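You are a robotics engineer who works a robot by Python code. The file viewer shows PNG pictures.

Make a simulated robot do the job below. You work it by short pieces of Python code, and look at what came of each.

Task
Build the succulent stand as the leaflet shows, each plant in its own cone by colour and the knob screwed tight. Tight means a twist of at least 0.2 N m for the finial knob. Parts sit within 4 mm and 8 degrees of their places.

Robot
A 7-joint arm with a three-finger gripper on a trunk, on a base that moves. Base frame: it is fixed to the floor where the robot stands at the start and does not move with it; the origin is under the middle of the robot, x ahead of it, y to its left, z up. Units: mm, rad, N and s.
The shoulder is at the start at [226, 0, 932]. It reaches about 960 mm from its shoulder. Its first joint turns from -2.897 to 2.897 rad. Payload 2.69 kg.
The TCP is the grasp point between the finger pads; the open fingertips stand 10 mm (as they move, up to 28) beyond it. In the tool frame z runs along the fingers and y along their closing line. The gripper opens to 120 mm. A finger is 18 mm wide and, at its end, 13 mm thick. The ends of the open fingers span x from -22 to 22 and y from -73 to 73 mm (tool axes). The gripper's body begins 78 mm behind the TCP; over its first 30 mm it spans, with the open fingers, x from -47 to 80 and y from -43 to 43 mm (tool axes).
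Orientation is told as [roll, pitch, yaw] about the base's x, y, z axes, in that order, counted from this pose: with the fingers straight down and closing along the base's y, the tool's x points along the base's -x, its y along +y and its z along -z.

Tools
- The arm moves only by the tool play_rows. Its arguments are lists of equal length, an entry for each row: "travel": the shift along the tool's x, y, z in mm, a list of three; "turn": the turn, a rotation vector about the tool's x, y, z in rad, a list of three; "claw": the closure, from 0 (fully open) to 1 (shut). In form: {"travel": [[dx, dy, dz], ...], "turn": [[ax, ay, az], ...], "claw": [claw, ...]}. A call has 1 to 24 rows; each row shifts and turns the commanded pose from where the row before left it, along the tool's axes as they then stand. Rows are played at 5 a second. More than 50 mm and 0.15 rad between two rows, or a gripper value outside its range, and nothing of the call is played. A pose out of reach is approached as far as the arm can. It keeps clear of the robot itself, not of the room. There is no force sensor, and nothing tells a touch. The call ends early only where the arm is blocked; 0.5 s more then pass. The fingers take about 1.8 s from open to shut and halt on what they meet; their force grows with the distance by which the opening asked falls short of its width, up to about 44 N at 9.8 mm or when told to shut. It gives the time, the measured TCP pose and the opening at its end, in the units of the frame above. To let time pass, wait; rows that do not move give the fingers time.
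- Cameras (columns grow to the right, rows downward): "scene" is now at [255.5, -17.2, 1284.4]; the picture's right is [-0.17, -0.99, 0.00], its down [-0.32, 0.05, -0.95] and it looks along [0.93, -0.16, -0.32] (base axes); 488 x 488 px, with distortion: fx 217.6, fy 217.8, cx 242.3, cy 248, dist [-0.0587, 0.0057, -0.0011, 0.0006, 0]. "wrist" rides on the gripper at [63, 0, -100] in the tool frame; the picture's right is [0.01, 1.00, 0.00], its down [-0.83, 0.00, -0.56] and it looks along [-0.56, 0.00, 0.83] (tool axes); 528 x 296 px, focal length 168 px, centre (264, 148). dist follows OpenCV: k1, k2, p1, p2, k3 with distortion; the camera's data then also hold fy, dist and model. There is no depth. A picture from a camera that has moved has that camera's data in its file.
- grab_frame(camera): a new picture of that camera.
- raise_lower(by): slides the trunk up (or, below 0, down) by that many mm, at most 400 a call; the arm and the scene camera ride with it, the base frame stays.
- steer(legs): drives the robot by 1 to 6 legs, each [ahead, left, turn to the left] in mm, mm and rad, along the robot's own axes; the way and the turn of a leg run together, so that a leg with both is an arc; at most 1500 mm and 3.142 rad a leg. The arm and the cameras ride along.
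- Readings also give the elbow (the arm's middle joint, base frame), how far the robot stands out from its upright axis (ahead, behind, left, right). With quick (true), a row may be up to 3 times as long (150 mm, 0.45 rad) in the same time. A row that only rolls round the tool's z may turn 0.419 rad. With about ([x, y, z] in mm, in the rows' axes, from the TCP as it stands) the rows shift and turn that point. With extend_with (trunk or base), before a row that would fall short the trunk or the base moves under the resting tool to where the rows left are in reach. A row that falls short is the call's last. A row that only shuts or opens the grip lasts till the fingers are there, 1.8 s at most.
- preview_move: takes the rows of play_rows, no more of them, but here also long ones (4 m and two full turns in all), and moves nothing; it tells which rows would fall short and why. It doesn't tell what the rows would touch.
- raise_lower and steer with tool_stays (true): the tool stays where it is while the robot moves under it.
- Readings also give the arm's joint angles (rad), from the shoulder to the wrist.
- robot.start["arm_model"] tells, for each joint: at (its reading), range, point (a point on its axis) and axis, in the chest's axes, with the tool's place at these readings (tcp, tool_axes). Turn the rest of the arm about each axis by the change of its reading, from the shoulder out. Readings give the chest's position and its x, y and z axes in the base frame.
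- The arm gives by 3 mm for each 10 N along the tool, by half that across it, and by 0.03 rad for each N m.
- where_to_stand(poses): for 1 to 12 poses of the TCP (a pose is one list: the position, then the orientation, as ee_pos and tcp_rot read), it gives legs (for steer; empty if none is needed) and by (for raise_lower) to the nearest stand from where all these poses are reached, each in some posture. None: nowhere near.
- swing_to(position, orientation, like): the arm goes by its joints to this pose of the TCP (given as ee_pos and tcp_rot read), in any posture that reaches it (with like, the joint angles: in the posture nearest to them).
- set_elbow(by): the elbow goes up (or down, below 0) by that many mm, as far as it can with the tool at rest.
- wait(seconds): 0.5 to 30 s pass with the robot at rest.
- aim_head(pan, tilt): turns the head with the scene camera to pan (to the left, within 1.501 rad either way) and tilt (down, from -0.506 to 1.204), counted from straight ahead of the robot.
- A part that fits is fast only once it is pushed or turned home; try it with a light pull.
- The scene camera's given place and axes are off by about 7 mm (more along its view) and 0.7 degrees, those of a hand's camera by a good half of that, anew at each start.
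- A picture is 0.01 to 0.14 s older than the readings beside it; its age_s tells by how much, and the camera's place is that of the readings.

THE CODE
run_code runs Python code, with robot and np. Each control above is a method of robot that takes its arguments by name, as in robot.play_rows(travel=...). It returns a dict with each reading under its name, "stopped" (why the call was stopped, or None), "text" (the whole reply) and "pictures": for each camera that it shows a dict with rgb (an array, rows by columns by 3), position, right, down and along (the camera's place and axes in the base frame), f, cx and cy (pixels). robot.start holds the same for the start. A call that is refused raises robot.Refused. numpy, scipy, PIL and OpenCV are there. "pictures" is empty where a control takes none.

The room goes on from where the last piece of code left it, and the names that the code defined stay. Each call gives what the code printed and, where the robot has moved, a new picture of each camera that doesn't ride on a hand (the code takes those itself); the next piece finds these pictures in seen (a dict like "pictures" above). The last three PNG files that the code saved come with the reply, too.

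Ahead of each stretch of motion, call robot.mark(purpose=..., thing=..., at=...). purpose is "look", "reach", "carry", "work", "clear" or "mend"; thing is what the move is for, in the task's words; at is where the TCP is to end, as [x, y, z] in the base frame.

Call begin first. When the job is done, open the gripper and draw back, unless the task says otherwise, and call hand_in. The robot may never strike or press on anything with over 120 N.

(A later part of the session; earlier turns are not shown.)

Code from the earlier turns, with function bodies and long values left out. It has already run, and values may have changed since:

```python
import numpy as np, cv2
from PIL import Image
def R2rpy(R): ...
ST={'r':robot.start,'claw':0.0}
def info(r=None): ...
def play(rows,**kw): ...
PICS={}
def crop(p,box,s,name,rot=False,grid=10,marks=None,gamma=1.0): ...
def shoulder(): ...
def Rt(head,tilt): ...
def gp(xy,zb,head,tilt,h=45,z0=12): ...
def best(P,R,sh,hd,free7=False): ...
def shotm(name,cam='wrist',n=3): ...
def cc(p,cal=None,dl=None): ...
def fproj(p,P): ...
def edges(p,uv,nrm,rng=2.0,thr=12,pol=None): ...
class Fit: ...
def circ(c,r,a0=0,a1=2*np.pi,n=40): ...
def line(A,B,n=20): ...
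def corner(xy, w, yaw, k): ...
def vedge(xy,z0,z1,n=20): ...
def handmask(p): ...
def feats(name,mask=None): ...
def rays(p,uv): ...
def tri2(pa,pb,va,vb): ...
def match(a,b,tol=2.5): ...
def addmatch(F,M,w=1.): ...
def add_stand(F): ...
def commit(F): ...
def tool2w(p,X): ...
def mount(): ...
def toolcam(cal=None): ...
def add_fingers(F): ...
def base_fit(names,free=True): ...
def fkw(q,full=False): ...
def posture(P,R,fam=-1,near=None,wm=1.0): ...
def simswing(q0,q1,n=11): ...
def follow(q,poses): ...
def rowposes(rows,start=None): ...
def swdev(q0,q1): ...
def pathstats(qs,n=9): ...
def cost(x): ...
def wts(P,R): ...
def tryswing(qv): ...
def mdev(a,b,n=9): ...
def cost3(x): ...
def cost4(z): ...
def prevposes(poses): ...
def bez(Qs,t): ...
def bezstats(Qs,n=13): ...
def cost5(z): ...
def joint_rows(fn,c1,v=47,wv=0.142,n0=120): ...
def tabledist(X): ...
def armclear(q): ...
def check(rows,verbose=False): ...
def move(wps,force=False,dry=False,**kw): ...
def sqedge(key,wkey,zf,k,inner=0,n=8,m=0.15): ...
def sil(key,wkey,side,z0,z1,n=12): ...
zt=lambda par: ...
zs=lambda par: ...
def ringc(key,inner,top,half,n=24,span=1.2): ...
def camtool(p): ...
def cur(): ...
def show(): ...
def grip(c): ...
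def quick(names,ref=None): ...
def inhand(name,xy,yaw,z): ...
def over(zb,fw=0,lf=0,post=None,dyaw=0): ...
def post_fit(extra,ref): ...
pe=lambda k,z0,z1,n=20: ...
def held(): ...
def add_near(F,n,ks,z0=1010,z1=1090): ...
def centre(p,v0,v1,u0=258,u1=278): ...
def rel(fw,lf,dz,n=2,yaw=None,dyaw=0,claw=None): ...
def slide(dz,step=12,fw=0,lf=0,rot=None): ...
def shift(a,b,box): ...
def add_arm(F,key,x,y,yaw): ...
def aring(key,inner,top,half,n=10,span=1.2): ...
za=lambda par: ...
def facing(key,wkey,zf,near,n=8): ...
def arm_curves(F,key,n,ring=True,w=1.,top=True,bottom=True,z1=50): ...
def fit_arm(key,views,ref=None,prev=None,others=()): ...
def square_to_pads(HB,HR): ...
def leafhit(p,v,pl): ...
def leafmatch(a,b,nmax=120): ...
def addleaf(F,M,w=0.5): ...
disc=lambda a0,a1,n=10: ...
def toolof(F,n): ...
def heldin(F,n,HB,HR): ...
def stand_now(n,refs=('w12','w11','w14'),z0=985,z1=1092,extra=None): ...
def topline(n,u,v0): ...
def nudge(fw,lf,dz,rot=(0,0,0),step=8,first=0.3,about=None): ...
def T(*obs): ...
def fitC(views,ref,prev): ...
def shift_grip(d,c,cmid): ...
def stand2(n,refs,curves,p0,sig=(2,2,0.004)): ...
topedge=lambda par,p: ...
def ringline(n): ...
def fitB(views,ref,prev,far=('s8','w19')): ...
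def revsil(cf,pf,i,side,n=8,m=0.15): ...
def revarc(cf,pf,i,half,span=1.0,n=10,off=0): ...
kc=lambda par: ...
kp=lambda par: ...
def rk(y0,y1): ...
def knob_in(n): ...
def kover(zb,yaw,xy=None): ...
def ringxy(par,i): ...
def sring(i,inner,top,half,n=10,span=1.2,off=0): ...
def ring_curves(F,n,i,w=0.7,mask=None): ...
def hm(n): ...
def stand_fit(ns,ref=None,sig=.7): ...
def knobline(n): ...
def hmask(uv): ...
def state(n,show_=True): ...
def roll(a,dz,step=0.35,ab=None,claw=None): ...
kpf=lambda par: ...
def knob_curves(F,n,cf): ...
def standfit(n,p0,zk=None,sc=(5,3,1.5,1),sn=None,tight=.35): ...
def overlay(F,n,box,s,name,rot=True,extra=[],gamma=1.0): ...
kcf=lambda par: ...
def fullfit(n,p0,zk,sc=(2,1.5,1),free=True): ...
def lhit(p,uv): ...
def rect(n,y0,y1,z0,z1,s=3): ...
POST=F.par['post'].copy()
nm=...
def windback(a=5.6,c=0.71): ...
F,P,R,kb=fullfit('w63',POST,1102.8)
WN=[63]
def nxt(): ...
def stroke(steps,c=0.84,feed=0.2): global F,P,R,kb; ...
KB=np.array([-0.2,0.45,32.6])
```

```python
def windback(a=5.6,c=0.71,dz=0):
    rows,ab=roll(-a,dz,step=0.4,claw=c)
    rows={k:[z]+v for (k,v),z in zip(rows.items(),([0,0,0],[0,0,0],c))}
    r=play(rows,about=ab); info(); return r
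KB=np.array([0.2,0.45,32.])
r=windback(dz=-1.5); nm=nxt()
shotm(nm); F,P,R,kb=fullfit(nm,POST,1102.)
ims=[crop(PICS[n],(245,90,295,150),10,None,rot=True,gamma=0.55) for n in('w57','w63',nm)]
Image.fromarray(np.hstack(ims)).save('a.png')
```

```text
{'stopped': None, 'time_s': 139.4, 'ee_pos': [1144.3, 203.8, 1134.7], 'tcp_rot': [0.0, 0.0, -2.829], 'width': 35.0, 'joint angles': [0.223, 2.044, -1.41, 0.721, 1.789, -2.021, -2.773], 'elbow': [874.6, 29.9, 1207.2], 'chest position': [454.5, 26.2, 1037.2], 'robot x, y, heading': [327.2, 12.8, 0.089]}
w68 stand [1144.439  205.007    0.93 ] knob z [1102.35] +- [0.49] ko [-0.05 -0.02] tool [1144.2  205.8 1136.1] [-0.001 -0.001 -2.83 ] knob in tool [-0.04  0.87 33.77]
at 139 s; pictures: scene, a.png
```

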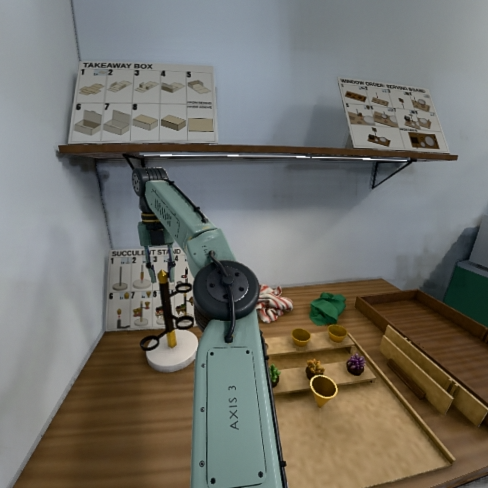

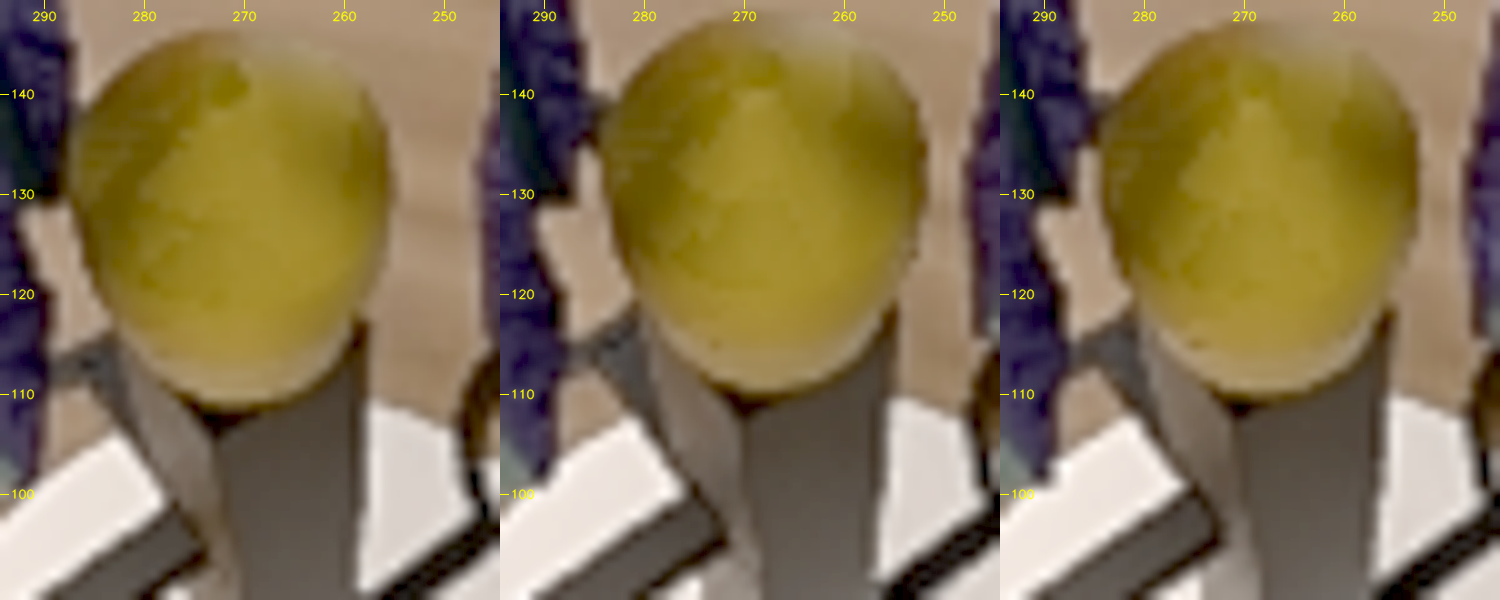

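```python
KB=np.array([0.0,0.45,33.])
stroke([0.95,0.95,0.95,0.95,0.9,0.9],feed=0.17)
```

```text
{'stopped': None, 'time_s': 141.0, 'ee_pos': [1144.6, 203.7, 1134.5], 'tcp_rot': [-0.002, -0.001, 2.497], 'width': 26.2, 'joint angles': [0.229, 2.075, -1.491, 0.723, 1.868, -1.99, -1.826], 'elbow': [873.0, 25.8, 1214.4], 'chest position': [454.3, 26.0, 1037.8], 'robot x, y, heading': [327.2, 12.8, 0.089]}
w69 stand [1146.064  204.587    0.935] knob z [1102.35] +- [0.45] ko [0.01 0.04] tool [1146.6  205.1 1135.9] [-0.002 -0.     2.498] knob in tool [-0.14  0.75 33.55]
{'stopped': None, 'time_s': 142.1, 'ee_pos': [1146.3, 203.8, 1134.9], 'tcp_rot': [-0.002, 0.003, 1.549], 'width': 26.2, 'joint angles': [0.229, 2.082, -1.511, 0.723, 1.883, -1.983, -0.881], 'elbow': [868.6, 27.5, 1218.4], 'chest position': [455.5, 27.1, 1037.6], 'robot x, y, heading': [327.2, 12.8, 0.089]}
w70 stand [1145.968  203.519    0.937] knob z [1101.95] +- [0.47] ko [0.   0.06] tool [1146.6  203.7 1135. ] [-0.002  0.001  1.55 ] knob in tool [ 0.16  0.71 33.09]
{'stopped': None, 'time_s': 143.0, 'ee_pos': [1146.5, 203.4, 1134.8], 'tcp_rot': [-0.004, 0.0, 0.598], 'width': 26.2, 'joint angles': [0.227, 2.107, -1.581, 0.717, 1.946, -1.96, 0.058], 'elbow': [866.4, 27.9, 1222.8], 'chest position': [455.6, 27.1, 1037.5], 'robot x, y, heading': [327.2, 12.8, 0.089]}
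w71 stand [1146.25   204.133    0.93 ] knob z [1100.38] +- [0.45] ko [ 0.09 -0.02] tool [1146.5  203.7 1134.1] [-0.003 -0.001  0.601] knob in tool [-0.02  0.59 33.69]
{'stopped': None, 'time_s': 144.1, 'ee_pos': [1146.2, 202.7, 1133.7], 'tcp_rot': [-0.001, -0.002, -0.354], 'width': 26.2, 'joint angles': [0.227, 2.138, -1.665, 0.723, 2.028, -1.93, 0.998], 'elbow': [862.5, 30.6, 1231.6], 'chest position': [455.9, 26.7, 1037.7], 'robot x, y, heading': [327.2, 12.8, 0.089]}
w72 stand [1146.348  202.985    0.93 ] knob z [1101.18] +- [0.48] ko [0.08 0.08] tool [1145.9  202.6 1135.2] [-0.001 -0.002 -0.354] knob in tool [-0.2   0.53 34.04]
{'stopped': None, 'time_s': 145.0, 'ee_pos': [1145.9, 202.7, 1133.5], 'tcp_rot': [-0.001, 0.0, -1.252], 'width': 26.2, 'joint angles': [0.225, 2.157, -1.719, 0.723, 2.08, -1.913, 1.888], 'elbow': [858.0, 28.7, 1234.6], 'chest position': [455.9, 26.8, 1037.6], 'robot x, y, heading': [327.2, 12.8, 0.089]}
w73 stand [1146.308  203.651    0.928] knob z [1099.79] +- [0.48] ko [ 0.01 -0.04] tool [1145.6  203.9 1134.2] [-0.001 -0.002 -1.252] knob in tool [-0.39  0.63 34.39]
{'stopped': None, 'time_s': 146.0, 'ee_pos': [1145.7, 202.9, 1133.3], 'tcp_rot': [-0.001, -0.001, -2.151], 'width': 26.2, 'joint angles': [0.225, 2.164, -1.737, 0.726, 2.096, -1.906, 2.784], 'elbow': [859.3, 32.8, 1233.7], 'chest position': [455.8, 26.5, 1037.7], 'robot x, y, heading': [327.2, 12.8, 0.089]}
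w74 stand [1145.399  203.849    0.936] knob z [1100.67] +- [0.49] ko [-0.   -0.03] tool [1144.9  203.9 1133.5] [-0.    0.   -2.15] knob in tool [ 0.23  0.46 32.84]
at 146 s; pictures: scene, a.png
```

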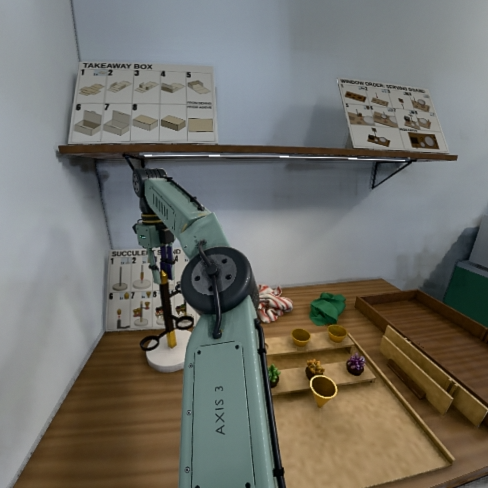

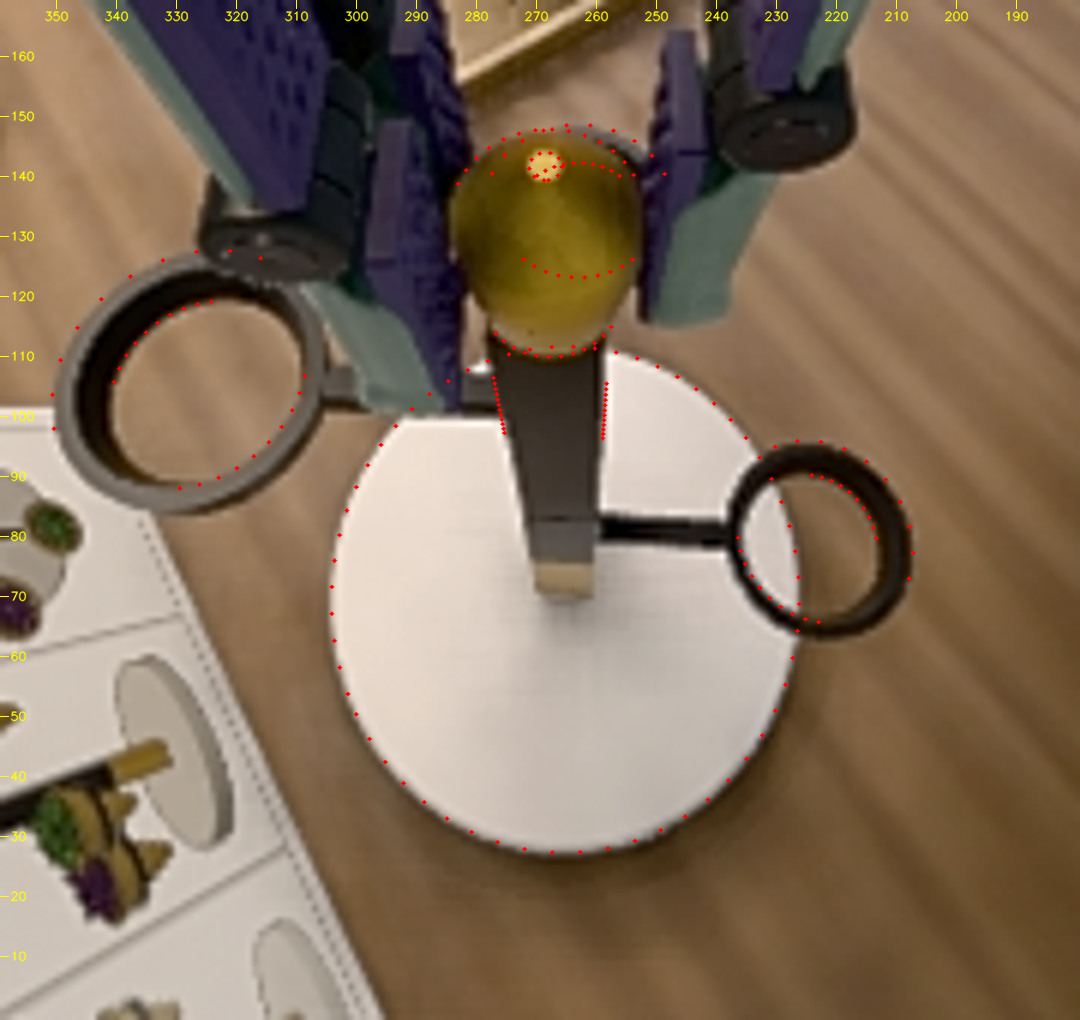

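```python
r=windback(dz=0); nm=nxt()
shotm(nm); F,P,R,kb=fullfit(nm,POST,1101.)
ims=[crop(PICS[n],(245,90,295,150),10,None,rot=True,gamma=0.55) for n in('w63','w68',nm)]
Image.fromarray(np.hstack(ims)).save('b.png')
if r['stopped'] is None and abs(kb[0])<1.2 and abs(kb[1]-0.45)<1.2:
    stroke([0.8,0.8,0.8,0.8,0.8,0.8],feed=0.17)
```

```text
{'stopped': None, 'time_s': 149.9, 'ee_pos': [1145.6, 203.6, 1132.2], 'tcp_rot': [-0.006, -0.001, -2.832], 'width': 34.7, 'joint angles': [0.227, 2.044, -1.415, 0.726, 1.798, -2.016, -2.77], 'elbow': [874.9, 28.3, 1204.0], 'chest position': [455.0, 26.4, 1037.4], 'robot x, y, heading': [327.2, 12.8, 0.089]}
w75 stand [1145.485  204.419    0.933] knob z [1100.76] +- [0.48] ko [-0.07 -0.03] tool [1145.1  205.6 1133.3] [-0.002  0.    -2.831] knob in tool [-0.05  1.33 32.53]
{'stopped': None, 'time_s': 151.6, 'ee_pos': [1146.0, 203.2, 1132.1], 'tcp_rot': [-0.003, -0.003, 2.653], 'width': 25.5, 'joint angles': [0.23, 2.059, -1.463, 0.726, 1.843, -1.998, -1.976], 'elbow': [872.7, 27.1, 1210.5], 'chest position': [455.4, 25.8, 1038.7], 'robot x, y, heading': [327.2, 12.8, 0.089]}
w76 stand [1145.111  205.238    0.936] knob z [1100.84] +- [0.45] ko [-0.01  0.02] tool [1145.6  205.8 1133.3] [-0.001 -0.005  2.652] knob in tool [-0.02  0.74 32.49]
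{'stopped': None, 'time_s': 152.9, 'ee_pos': [1145.9, 203.9, 1133.1], 'tcp_rot': [-0.002, -0.001, 1.853], 'width': 25.5, 'joint angles': [0.23, 2.075, -1.494, 0.726, 1.873, -1.986, -1.18], 'elbow': [870.9, 25.8, 1212.3], 'chest position': [455.1, 25.3, 1037.4], 'robot x, y, heading': [327.2, 12.8, 0.089]}
w77 stand [1146.036  204.5      0.938] knob z [1100.95] +- [0.47] ko [0.1  0.07] tool [1146.9  204.8 1133.2] [ 0.    -0.004  1.854] knob in tool [ 0.15  0.87 32.2 ]
{'stopped': None, 'time_s': 154.1, 'ee_pos': [1146.1, 203.6, 1132.9], 'tcp_rot': [-0.003, -0.004, 1.054], 'width': 25.5, 'joint angles': [0.236, 2.1, -1.559, 0.731, 1.936, -1.96, -0.386], 'elbow': [867.0, 26.6, 1217.1], 'chest position': [455.2, 25.3, 1037.6], 'robot x, y, heading': [327.2, 12.8, 0.089]}
w78 stand [1145.559  204.526    0.935] knob z [1099.81] +- [0.44] ko [-0.02  0.05] tool [1146.1  204.1 1132.3] [-0.    -0.004  1.054] knob in tool [ 0.04  0.73 32.49]
{'stopped': None, 'time_s': 155.1, 'ee_pos': [1147.2, 203.8, 1133.2], 'tcp_rot': [-0.001, -0.001, 0.245], 'width': 25.5, 'joint angles': [0.23, 2.115, -1.602, 0.723, 1.97, -1.95, 0.408], 'elbow': [865.1, 28.2, 1223.0], 'chest position': [455.6, 25.4, 1036.0], 'robot x, y, heading': [327.1, 12.8, 0.089]}
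w79 stand [1145.515  203.334    0.93 ] knob z [1100.54] +- [0.49] ko [0.04 0.01] tool [1145.7  202.7 1132.7] [-0.    -0.001  0.248] knob in tool [ 0.08  0.64 32.2 ]
{'stopped': None, 'time_s': 156.2, 'ee_pos': [1146.9, 203.6, 1133.0], 'tcp_rot': [-0.001, -0.003, -0.549], 'width': 25.5, 'joint angles': [0.236, 2.14, -1.665, 0.738, 2.033, -1.923, 1.199], 'elbow': [861.1, 25.5, 1227.9], 'chest position': [455.8, 25.8, 1038.3], 'robot x, y, heading': [327.2, 12.8, 0.089]}
w80 stand [1145.393  204.075    0.93 ] knob z [1100.69] +- [0.48] ko [ 0.07 -0.  ] tool [1145.5  203.5 1132.6] [ 0.   -0.   -0.55] knob in tool [ 0.45  0.44 31.9 ]
{'stopped': None, 'time_s': 157.3, 'ee_pos': [1146.0, 202.3, 1131.7], 'tcp_rot': [0.0, -0.003, -1.351], 'width': 25.5, 'joint angles': [0.232, 2.161, -1.721, 0.737, 2.086, -1.906, 1.993], 'elbow': [860.5, 27.1, 1232.4], 'chest position': [455.8, 25.8, 1037.9], 'robot x, y, heading': [327.2, 12.8, 0.089]}
w81 stand [1145.325  203.58     0.931] knob z [1099.58] +- [0.48] ko [-0.01 -0.05] tool [1144.6  203.6 1132.6] [ 0.001 -0.003 -1.352] knob in tool [-0.11  0.72 32.97]
at 157 s; pictures: scene, b.png, a.png
```

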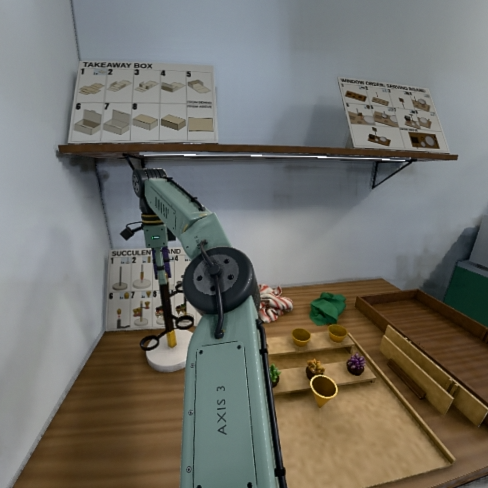

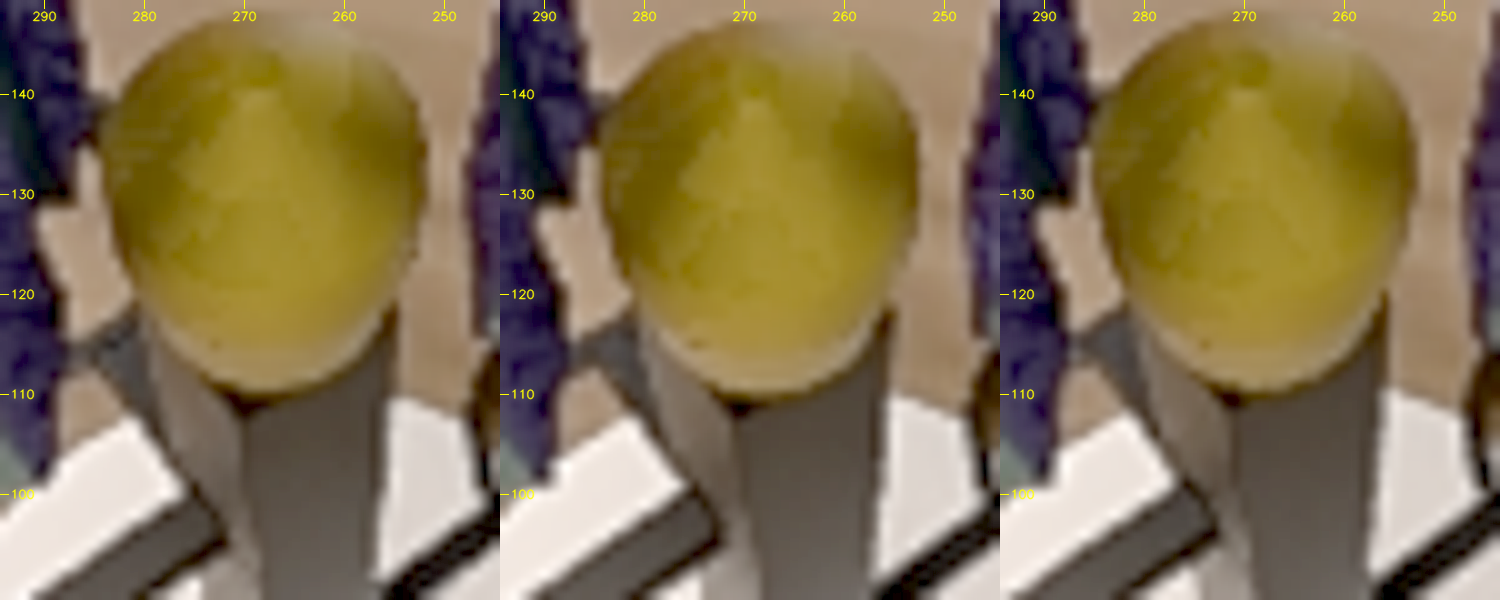

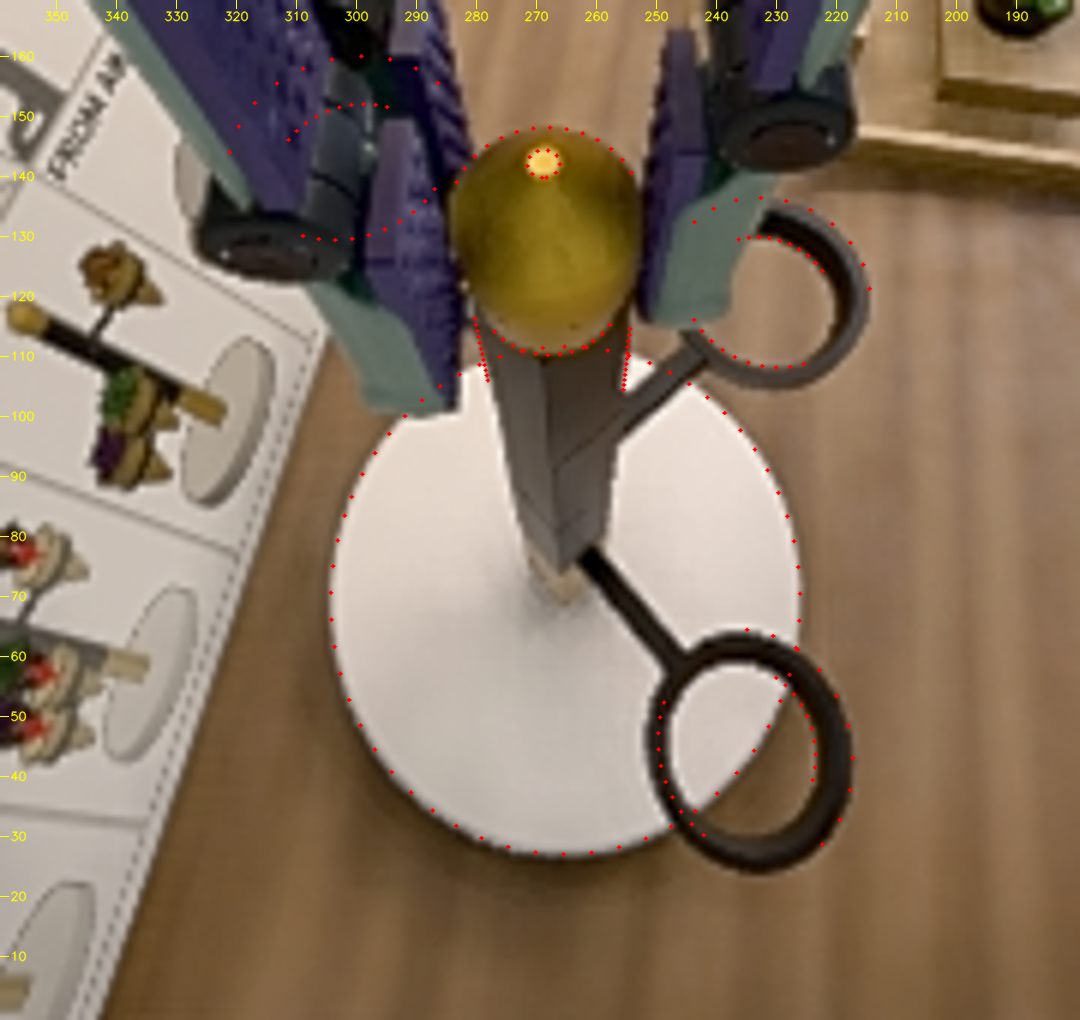

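```python
stroke([0.8],feed=0.17)
```

```text
{'stopped': None, 'time_s': 158.3, 'ee_pos': [1145.8, 202.6, 1131.5], 'tcp_rot': [0.0, -0.001, -2.157], 'width': 25.5, 'joint angles': [0.23, 2.166, -1.737, 0.737, 2.1, -1.901, 2.796], 'elbow': [859.4, 29.1, 1237.2], 'chest position': [455.8, 25.8, 1037.9], 'robot x, y, heading': [327.2, 12.8, 0.089]}
w82 stand [1144.244  204.888    0.935] knob z [1099.91] +- [0.48] ko [ 0.03 -0.03] tool [1143.8  205.1 1131.9] [ 0.    -0.002 -2.159] knob in tool [ 0.15  0.49 31.99]
at 158 s; pictures: scene, a.png
```

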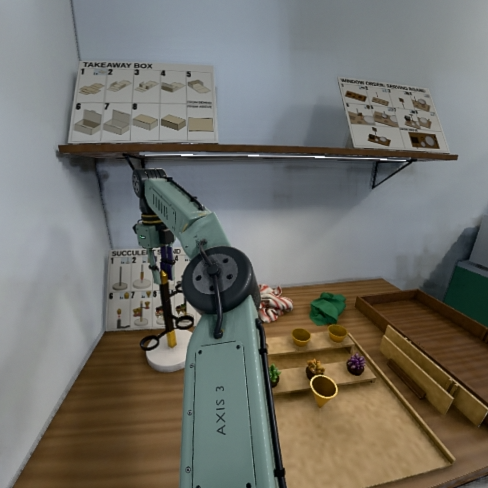

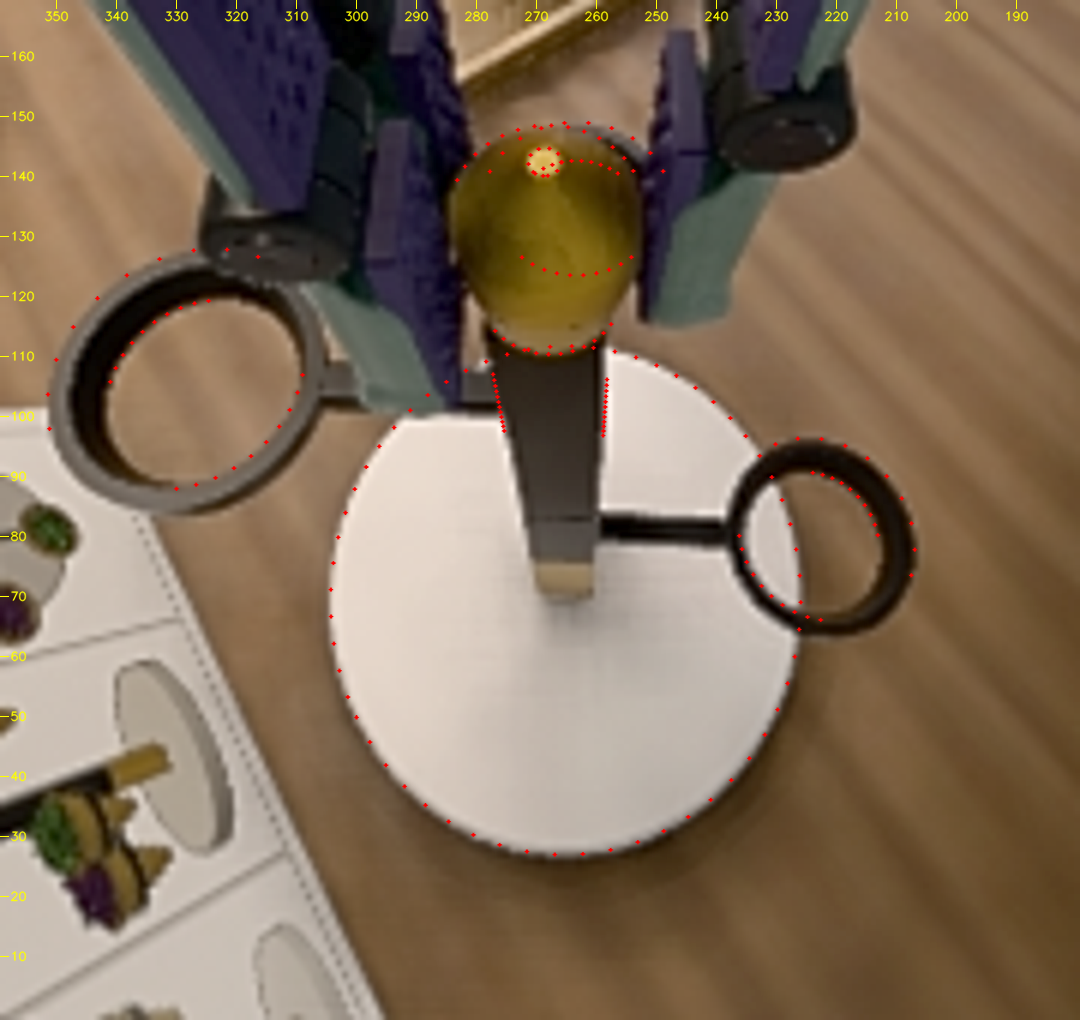

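```python
r=windback(dz=-0.8); nm=nxt()
shotm(nm); F,P,R,kb=fullfit(nm,POST,1100.)
ims=[crop(PICS[n],(245,90,295,150),10,None,rot=True,gamma=0.55) for n in('w68','w75',nm)]
Image.fromarray(np.hstack(ims)).save('b.png')
if r['stopped'] is None and abs(kb[0])<1.2 and abs(kb[1]-0.45)<1.3:
    stroke([0.8,0.8,0.8,0.8,0.8,0.8,0.8],feed=0.15)
```

```text
{'stopped': None, 'time_s': 162.5, 'ee_pos': [1146.5, 203.1, 1133.9], 'tcp_rot': [-0.002, -0.002, -2.835], 'width': 34.9, 'joint angles': [0.227, 2.049, -1.428, 0.724, 1.806, -2.014, -2.766], 'elbow': [874.1, 31.4, 1210.6], 'chest position': [455.4, 25.8, 1038.7], 'robot x, y, heading': [327.2, 12.8, 0.089]}
w83 stand [1143.933  203.727    0.933] knob z [1098.99] +- [0.48] ko [-0.06  0.02] tool [1143.8  204.4 1134.6] [ 0.001 -0.002 -2.836] knob in tool [-0.06  0.66 35.62]
{'stopped': None, 'time_s': 165.1, 'ee_pos': [1146.8, 203.4, 1133.7], 'tcp_rot': [-0.001, -0.005, 2.651], 'width': 26.0, 'joint angles': [0.225, 2.059, -1.454, 0.719, 1.833, -2.005, -1.976], 'elbow': [875.1, 29.6, 1212.9], 'chest position': [455.5, 25.8, 1037.9], 'robot x, y, heading': [327.2, 12.8, 0.089]}
w84 stand [1144.274  205.783    0.938] knob z [1098.88] +- [0.46] ko [-0.04 -0.09] tool [1144.9  206.  1134.2] [-0.    -0.005  2.651] knob in tool [-0.25  0.51 35.35]
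{'stopped': None, 'time_s': 166.1, 'ee_pos': [1145.9, 203.9, 1134.0], 'tcp_rot': [-0.001, -0.005, 1.853], 'width': 26.0, 'joint angles': [0.23, 2.07, -1.485, 0.723, 1.866, -1.99, -1.18], 'elbow': [872.4, 23.6, 1214.5], 'chest position': [455.6, 25.8, 1038.6], 'robot x, y, heading': [327.2, 12.8, 0.089]}
w85 stand [1145.583  204.138    0.941] knob z [1099.11] +- [0.48] ko [0.06 0.07] tool [1146.3  204.5 1133.6] [ 0.001 -0.005  1.854] knob in tool [ 0.31  0.78 34.5 ]
{'stopped': None, 'time_s': 167.1, 'ee_pos': [1146.1, 203.6, 1133.9], 'tcp_rot': [0.0, -0.004, 1.052], 'width': 26.0, 'joint angles': [0.232, 2.107, -1.578, 0.724, 1.953, -1.955, -0.391], 'elbow': [864.6, 27.3, 1225.5], 'chest position': [455.5, 25.8, 1037.8], 'robot x, y, heading': [327.2, 12.8, 0.089]}
w86 stand [1146.815  204.126    0.935] knob z [1098.1] +- [0.46] ko [0.04 0.  ] tool [1147.5  203.8 1132.7] [ 0.002 -0.004  1.05 ] knob in tool [ 0.21  0.71 34.57]
{'stopped': None, 'time_s': 168.3, 'ee_pos': [1145.3, 203.1, 1135.5], 'tcp_rot': [-0.001, 0.0, 0.254], 'width': 26.0, 'joint angles': [0.23, 2.126, -1.628, 0.724, 1.997, -1.943, 0.398], 'elbow': [862.7, 28.5, 1224.8], 'chest position': [455.1, 25.8, 1038.6], 'robot x, y, heading': [327.2, 12.8, 0.089]}
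w87 stand [1145.668  202.661    0.929] knob z [1099.66] +- [0.51] ko [0.05 0.03] tool [1145.5  201.9 1134.5] [0.    0.    0.255] knob in tool [-0.34  0.69 34.89]
{'stopped': None, 'time_s': 169.4, 'ee_pos': [1145.5, 204.4, 1135.8], 'tcp_rot': [-0.004, 0.005, -0.548], 'width': 26.2, 'joint angles': [0.222, 2.143, -1.679, 0.716, 2.042, -1.932, 1.187], 'elbow': [861.5, 30.9, 1229.9], 'chest position': [455.7, 26.3, 1038.7], 'robot x, y, heading': [327.2, 12.8, 0.089]}
w88 stand [1145.78   203.657    0.924] knob z [1098.8] +- [0.48] ko [-0.01 -0.1 ] tool [1144.7  203.5 1135.1] [-0.001  0.002 -0.545] knob in tool [-0.92  0.75 36.27]
{'stopped': None, 'time_s': 170.5, 'ee_pos': [1145.0, 203.5, 1136.4], 'tcp_rot': [0.007, 0.001, -1.349], 'width': 25.9, 'joint angles': [0.237, 2.152, -1.682, 0.738, 2.054, -1.915, 1.997], 'elbow': [858.2, 25.4, 1235.0], 'chest position': [455.9, 26.2, 1038.6], 'robot x, y, heading': [327.2, 12.8, 0.089]}
w89 stand [1145.743  202.755    0.914] knob z [1098.71] +- [0.5] ko [-0.02 -0.07] tool [1144.7  203.2 1136.1] [ 0.008 -0.002 -1.349] knob in tool [-0.56  0.64 37.44]
{'stopped': None, 'time_s': 171.6, 'ee_pos': [1145.4, 203.8, 1136.6], 'tcp_rot': [0.002, 0.007, -2.147], 'width': 26.5, 'joint angles': [0.234, 2.155, -1.696, 0.735, 2.068, -1.909, 2.791], 'elbow': [857.1, 27.5, 1235.2], 'chest position': [455.8, 26.2, 1038.6], 'robot x, y, heading': [327.2, 12.8, 0.089]}
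w90 stand [1145.2    203.29     0.907] knob z [1099.04] +- [0.48] ko [-0.11  0.06] tool [1145.1  204.6 1136.1] [ 0.004  0.006 -2.148] knob in tool [-1.23  0.65 37.09]
halt
at 172 s; pictures: scene, b.png, a.png
```

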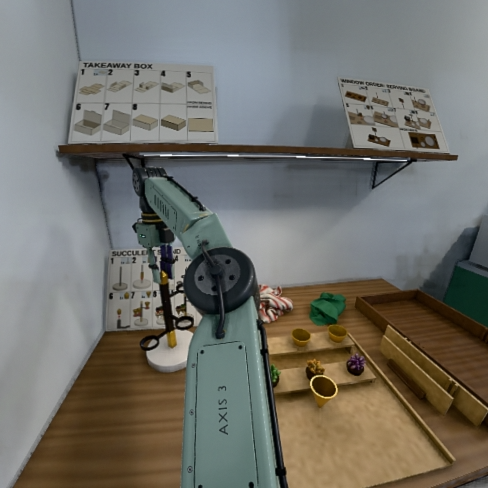

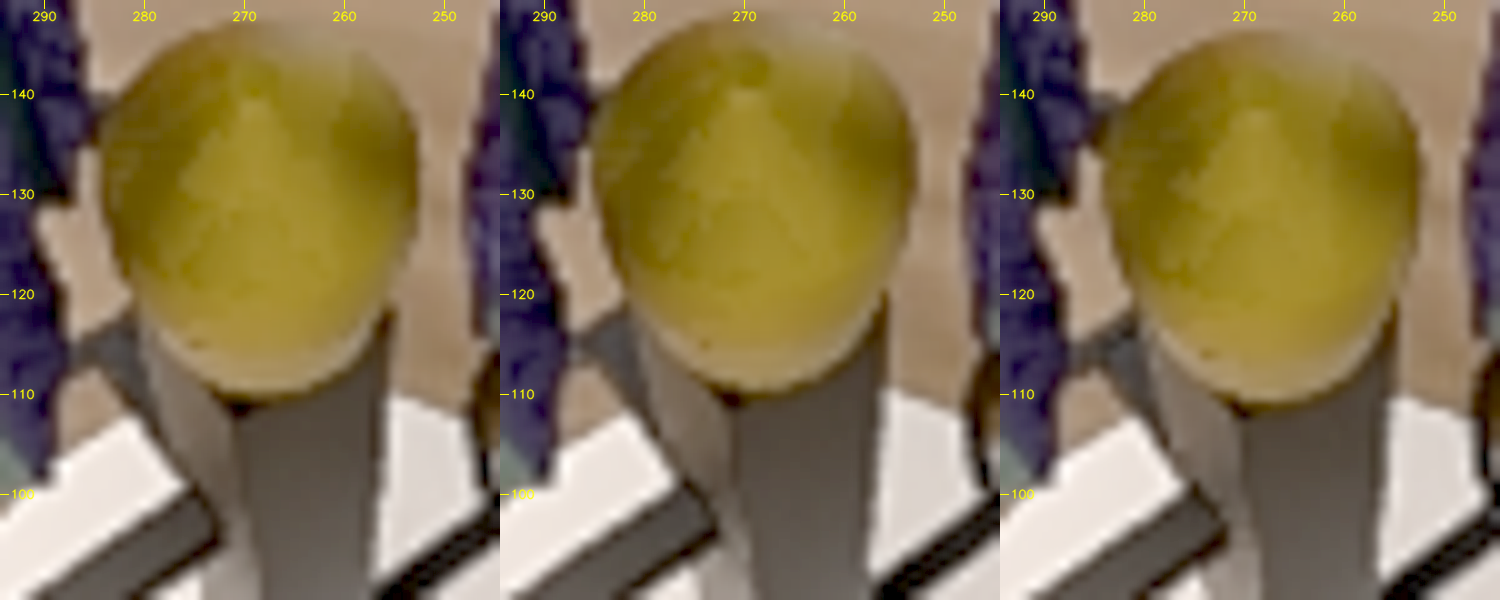

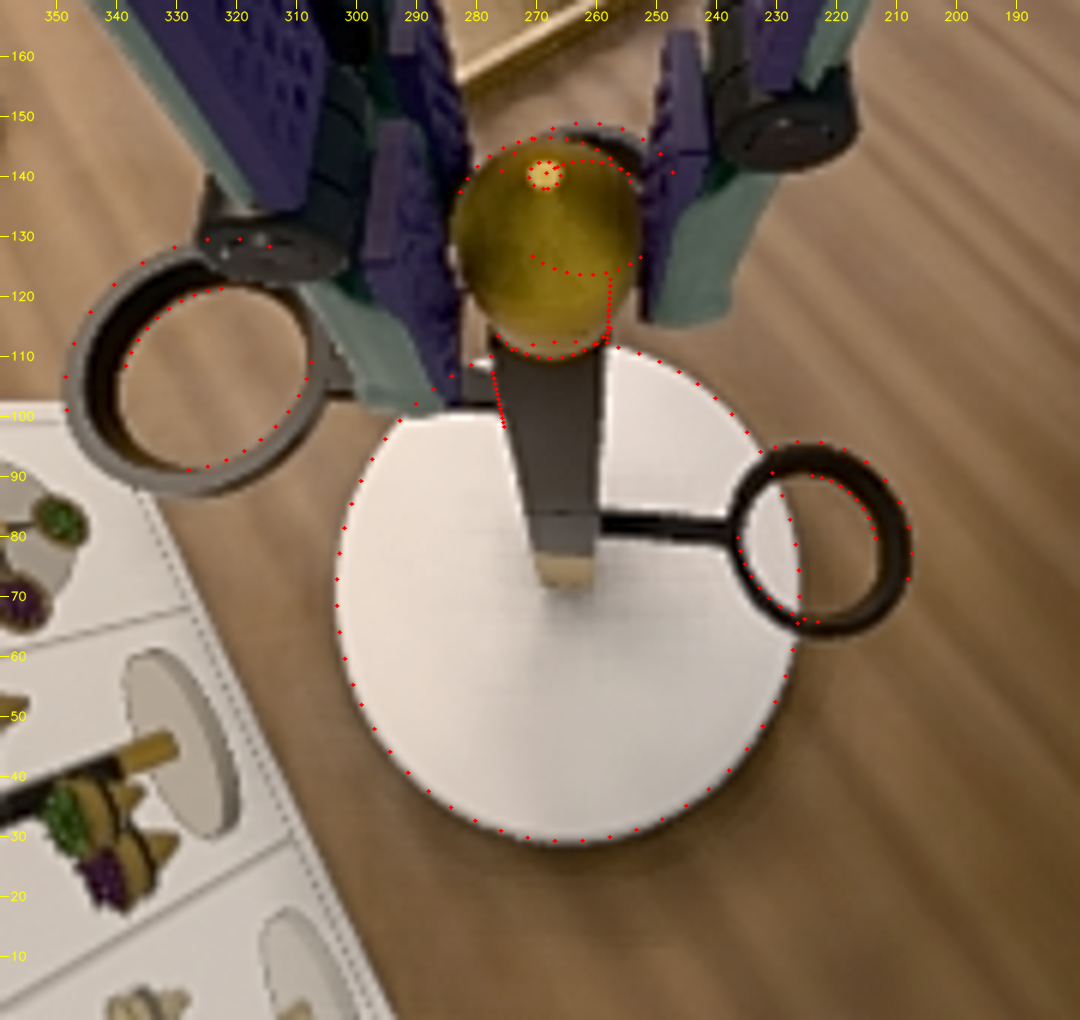

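```python
POST=np.array([1145.3,203.6,0.907])
r=windback(a=2.0,dz=2.0); nm=nxt()
shotm(nm); F,P,R,kb=fullfit(nm,POST,1099.)
overlay(F,nm,(220,70,320,170),10,'a.png',gamma=0.7)
```

```text
{'stopped': None, 'time_s': 173.5, 'ee_pos': [1145.4, 203.1, 1134.0], 'tcp_rot': [0.004, 0.002, -0.15], 'width': 35.2, 'joint angles': [0.234, 2.1, -1.557, 0.726, 1.936, -1.965, 0.813], 'elbow': [867.5, 24.8, 1217.1], 'chest position': [455.9, 25.3, 1037.2], 'robot x, y, heading': [327.2, 12.8, 0.089]}
w91 stand [1145.662  203.557    0.909] knob z [1098.67] +- [0.51] ko [ 0.05 -0.08] tool [1144.9  202.8 1133.6] [ 0.005  0.002 -0.149] knob in tool [-0.74  0.67 34.94]
at 173 s; pictures: scene, a.png
```

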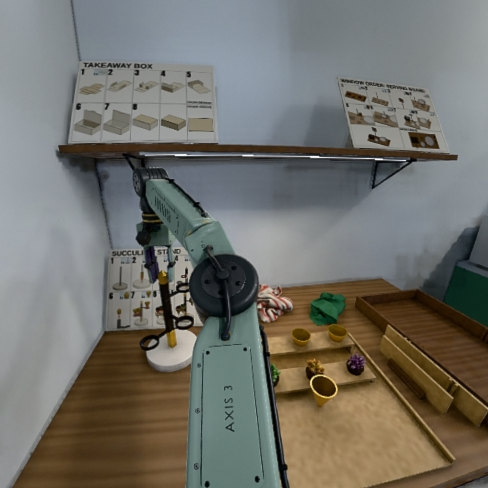

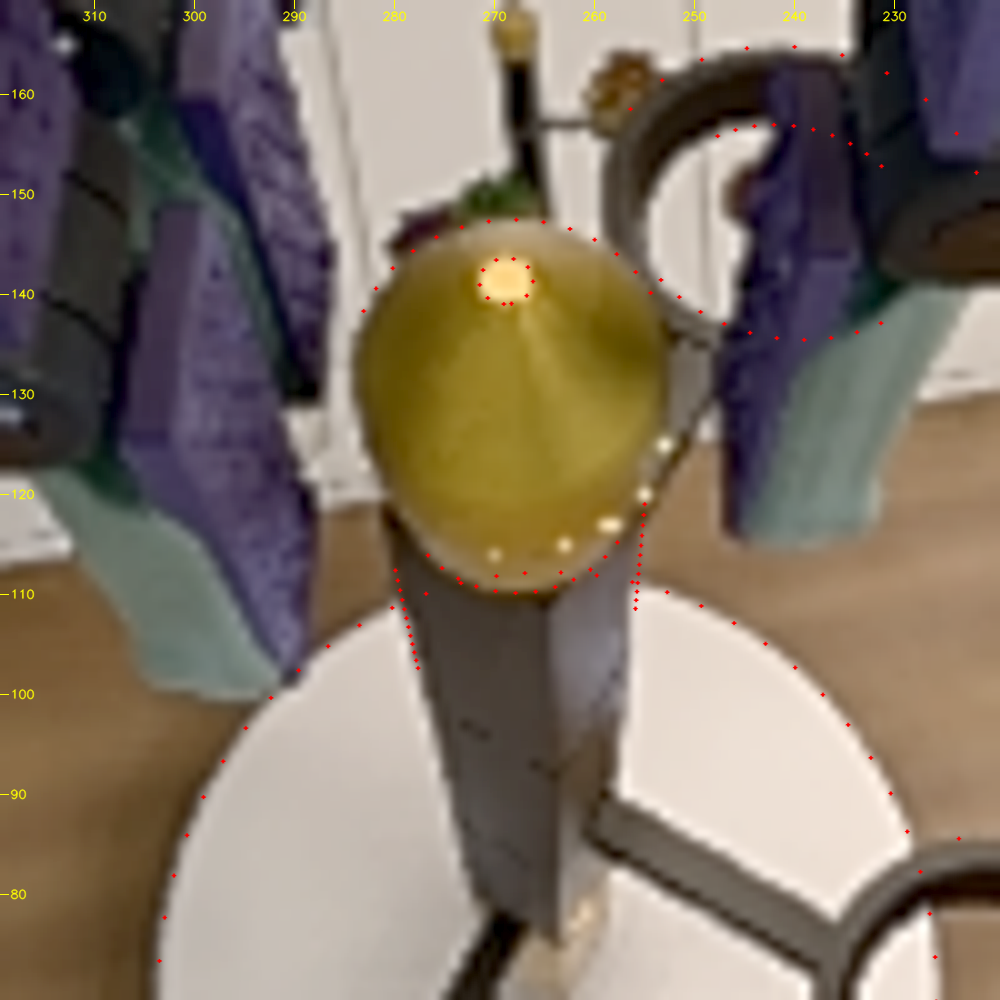

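```python
KB=np.array([-0.2,0.5,33.])
r=play(dict(travel=[[-0.5,0,1.8],[0,0,0]],turn=[[0,0,0]]*2,claw=[0.71,0.93])); info()
nm=nxt(); shotm(nm); F,P,R,kb=fullfit(nm,POST,1099.); y0=R2rpy(R)[2]
rows,ab=roll(0.5,0,step=0.125); r=play(rows,about=ab); info()
nm=nxt(); shotm(nm); F,P,R,kb=fullfit(nm,POST,1099.,sc=(4,3,2,1)); print('turned',y0-R2rpy(R)[2])
overlay(F,nm,(180,0,360,170),6,'a.png',gamma=0.8)
```

```text
{'stopped': None, 'time_s': 175.2, 'ee_pos': [1146.1, 202.5, 1131.9], 'tcp_rot': [0.002, 0.002, -0.148], 'width': 25.9, 'joint angles': [0.236, 2.096, -1.555, 0.731, 1.932, -1.962, 0.813], 'elbow': [867.8, 28.1, 1218.5], 'chest position': [456.2, 25.3, 1037.2], 'robot x, y, heading': [327.2, 12.8, 0.089]}
w92 stand [1146.346  203.624    0.911] knob z [1099.58] +- [0.51] ko [0.07 0.  ] tool [1146.9  202.9 1131.8] [ 0.004  0.003 -0.148] knob in tool [ 0.55  0.49 32.2 ]
{'stopped': None, 'time_s': 176.5, 'ee_pos': [1146.0, 203.7, 1131.2], 'tcp_rot': [0.003, 0.004, -0.642], 'width': 25.9, 'joint angles': [0.241, 2.105, -1.58, 0.74, 1.962, -1.948, 1.311], 'elbow': [867.3, 23.6, 1222.7], 'chest position': [455.0, 25.1, 1038.1], 'robot x, y, heading': [327.2, 12.8, 0.089]}
w93 stand [1145.375  204.027    0.866] knob z [1098.92] +- [0.44] ko [ 0.06 -0.06] tool [1144.7  203.6 1131.4] [ 0.006  0.005 -0.642] knob in tool [-0.44  0.51 32.53]
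turned 0.4942998237254088
at 176 s; pictures: scene, a.png
```

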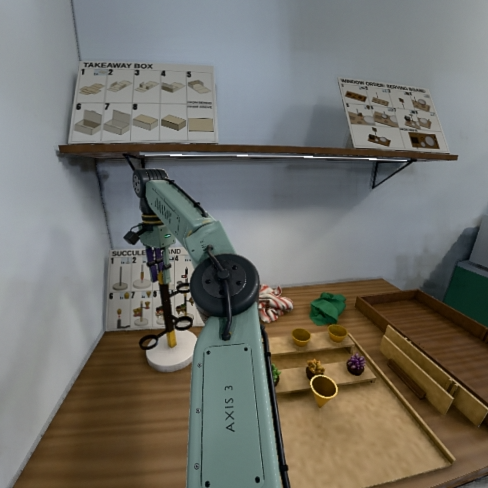

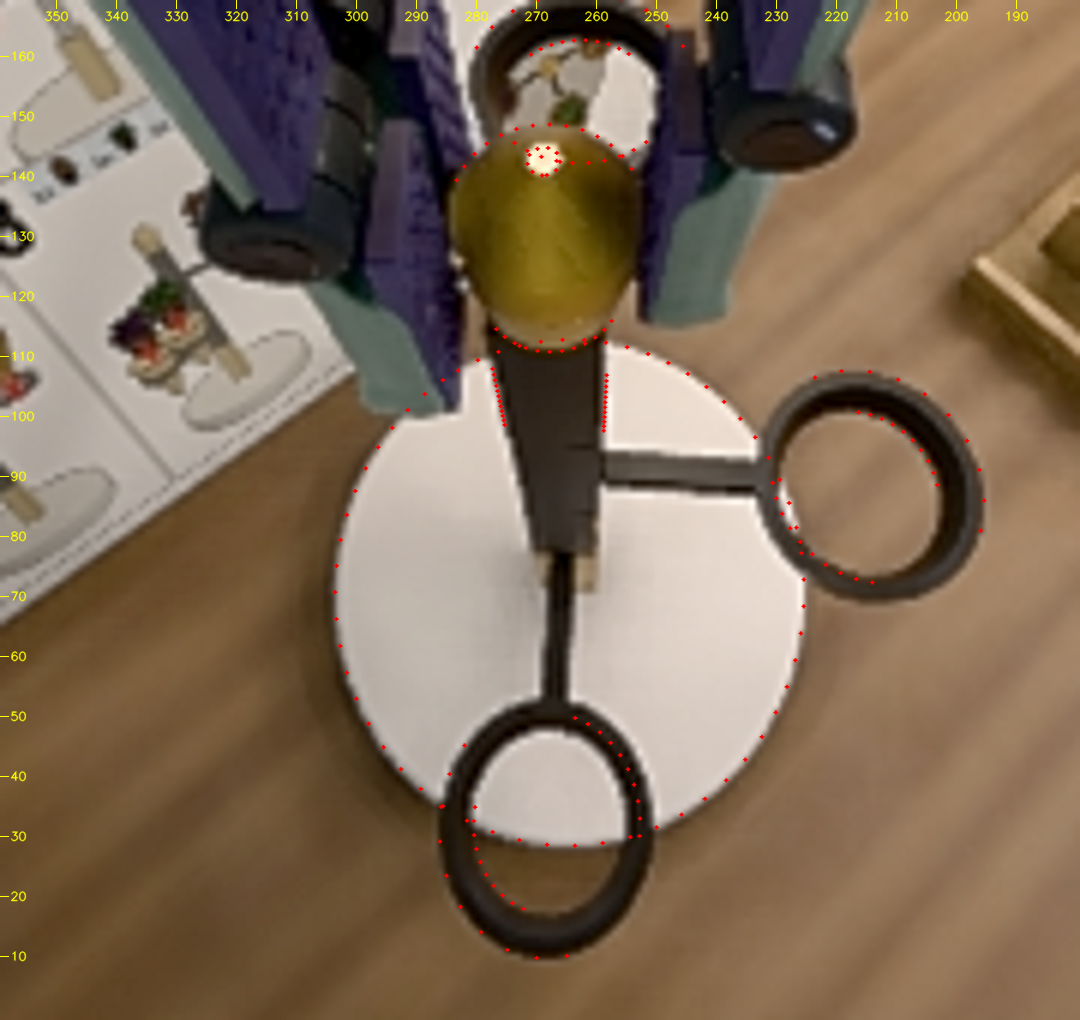

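```python
POST=F.par['post'].copy(); y0=R2rpy(R)[2]
rows,ab=roll(0.5,0,step=0.125); r=play(rows,about=ab); info()
nm=nxt(); shotm(nm)
def yawscan(nm,p0,lo=-0.6,hi=0.1):
    out=[]
    for dy in np.arange(lo,hi+1e-6,0.1):
        Fq=standfit(nm,[p0[0],p0[1],p0[2]+dy],sc=(3,1.5)); o=Fq.res(np.concatenate(list(Fq.par.values())),True)
        out.append((sum(int((np.abs(e)<0.35).sum()) for e in o[:9]),Fq.par['post']))
    out.sort(key=lambda t:-t[0]); print([(a,b.round(2).tolist()) for a,b in out[:3]]); return out[0][1]
p0=yawscan(nm,POST)
F,P,R,kb=fullfit(nm,p0,1099.); print('turned',y0-R2rpy(R)[2])
overlay(F,nm,(180,0,360,170),6,'a.png',gamma=0.8)
```

```text
{'stopped': None, 'time_s': 177.6, 'ee_pos': [1146.2, 203.5, 1131.0], 'tcp_rot': [0.005, 0.001, -1.139], 'width': 26.8, 'joint angles': [0.244, 2.122, -1.62, 0.75, 1.997, -1.929, 1.806], 'elbow': [863.1, 22.6, 1224.4], 'chest position': [455.0, 25.0, 1038.4], 'robot x, y, heading': [327.2, 12.8, 0.089]}
[(41, [1147.04, 203.97, 0.82]), (41, [1147.04, 204.06, 0.83]), (9, [1147.33, 204.1, 0.95])]
w94 stand [1147.083  203.807    0.819] knob z [1098.21] +- [0.46] ko [ 0.02 -0.02] tool [1145.7  205.1 1131.4] [ 0.007 -0.001 -1.14 ] knob in tool [-1.7   0.51 33.24]
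turned 0.4975820096535144
at 178 s; pictures: scene, a.png
```

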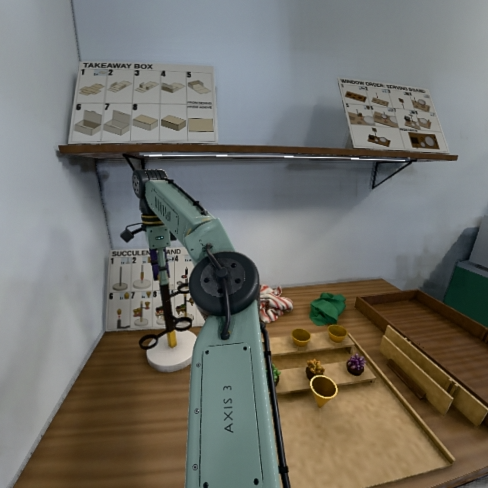

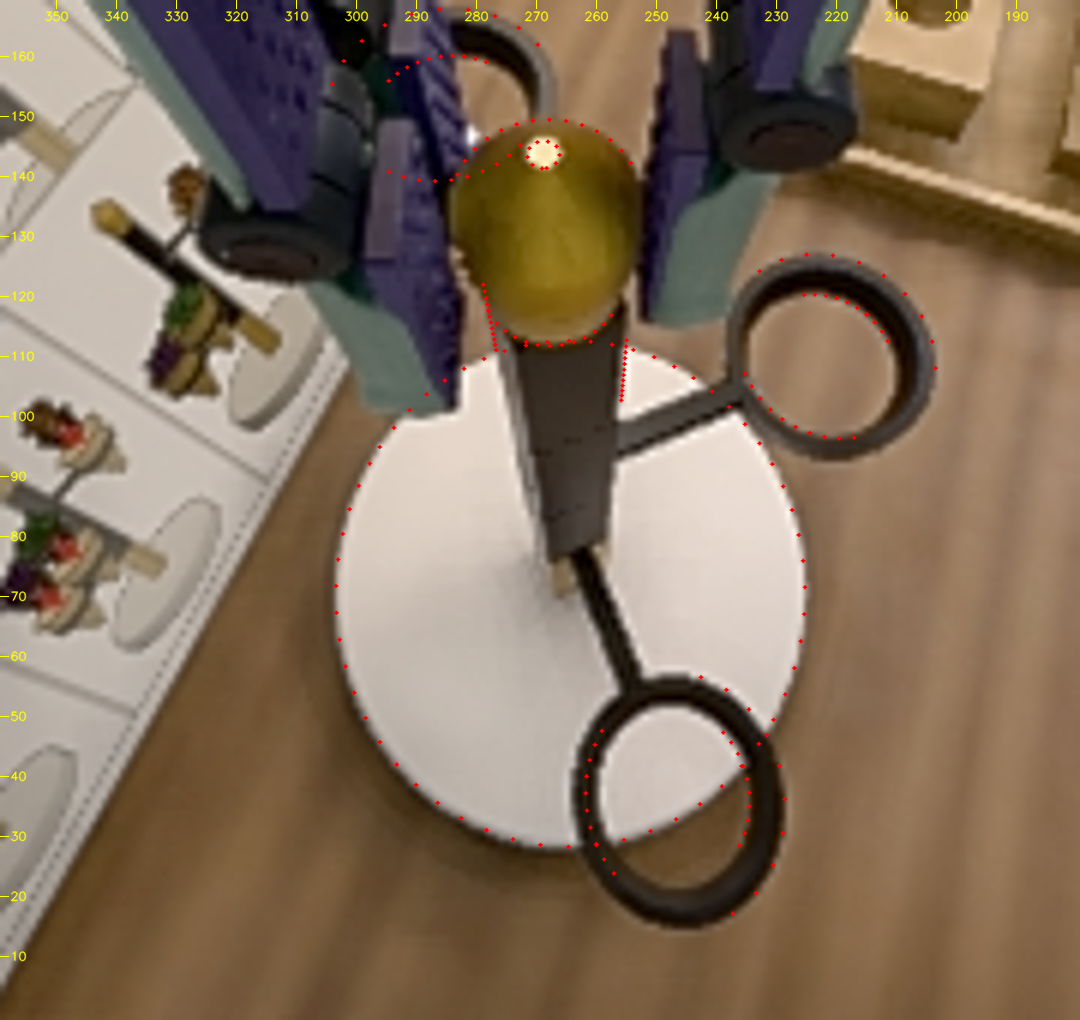

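```python
POST=F.par['post'].copy(); y0=R2rpy(R)[2]; KB=np.array([-1.3,0.5,33.])
robot.mark(purpose='mend',thing='stand, turned back by its knob under a light pull',at=[1146.0,204.0,1133.0])
rows=dict(travel=[[0,0,-1.8]]*2+[[0,0,0]]*4,turn=[[0,0,0]]*2+[[0,0,0.12]]*4,claw=[0.93]*6)
r=play(rows,about=[-1.3,0.5,0.]); info()
nm=nxt(); shotm(nm)
p0=yawscan(nm,POST)
F,P,R,kb=fullfit(nm,p0,1099.); print('turned',y0-R2rpy(R)[2])
overlay(F,nm,(180,0,360,170),6,'a.png',gamma=0.8)
```

```text
{'stopped': None, 'time_s': 179.1, 'ee_pos': [1147.1, 204.4, 1132.6], 'tcp_rot': [-0.002, 0.005, -1.627], 'width': 25.9, 'joint angles': [0.234, 2.122, -1.627, 0.733, 2.0, -1.934, 2.283], 'elbow': [864.1, 25.8, 1226.8], 'chest position': [455.5, 24.9, 1038.3], 'robot x, y, heading': [327.2, 12.8, 0.089]}
[(42, [1146.31, 203.27, 0.49]), (40, [1146.35, 203.21, 0.48]), (9, [1146.46, 203.33, 0.62])]
w95 stand [1146.265  203.144    0.486] knob z [1098.74] +- [0.48] ko [-0.04 -0.03] tool [1145.7  204.4 1132.2] [ 0.001  0.003 -1.627] knob in tool [-1.35  0.57 33.5 ]
turned 0.48721843070765947
at 179 s; pictures: scene, a.png
```

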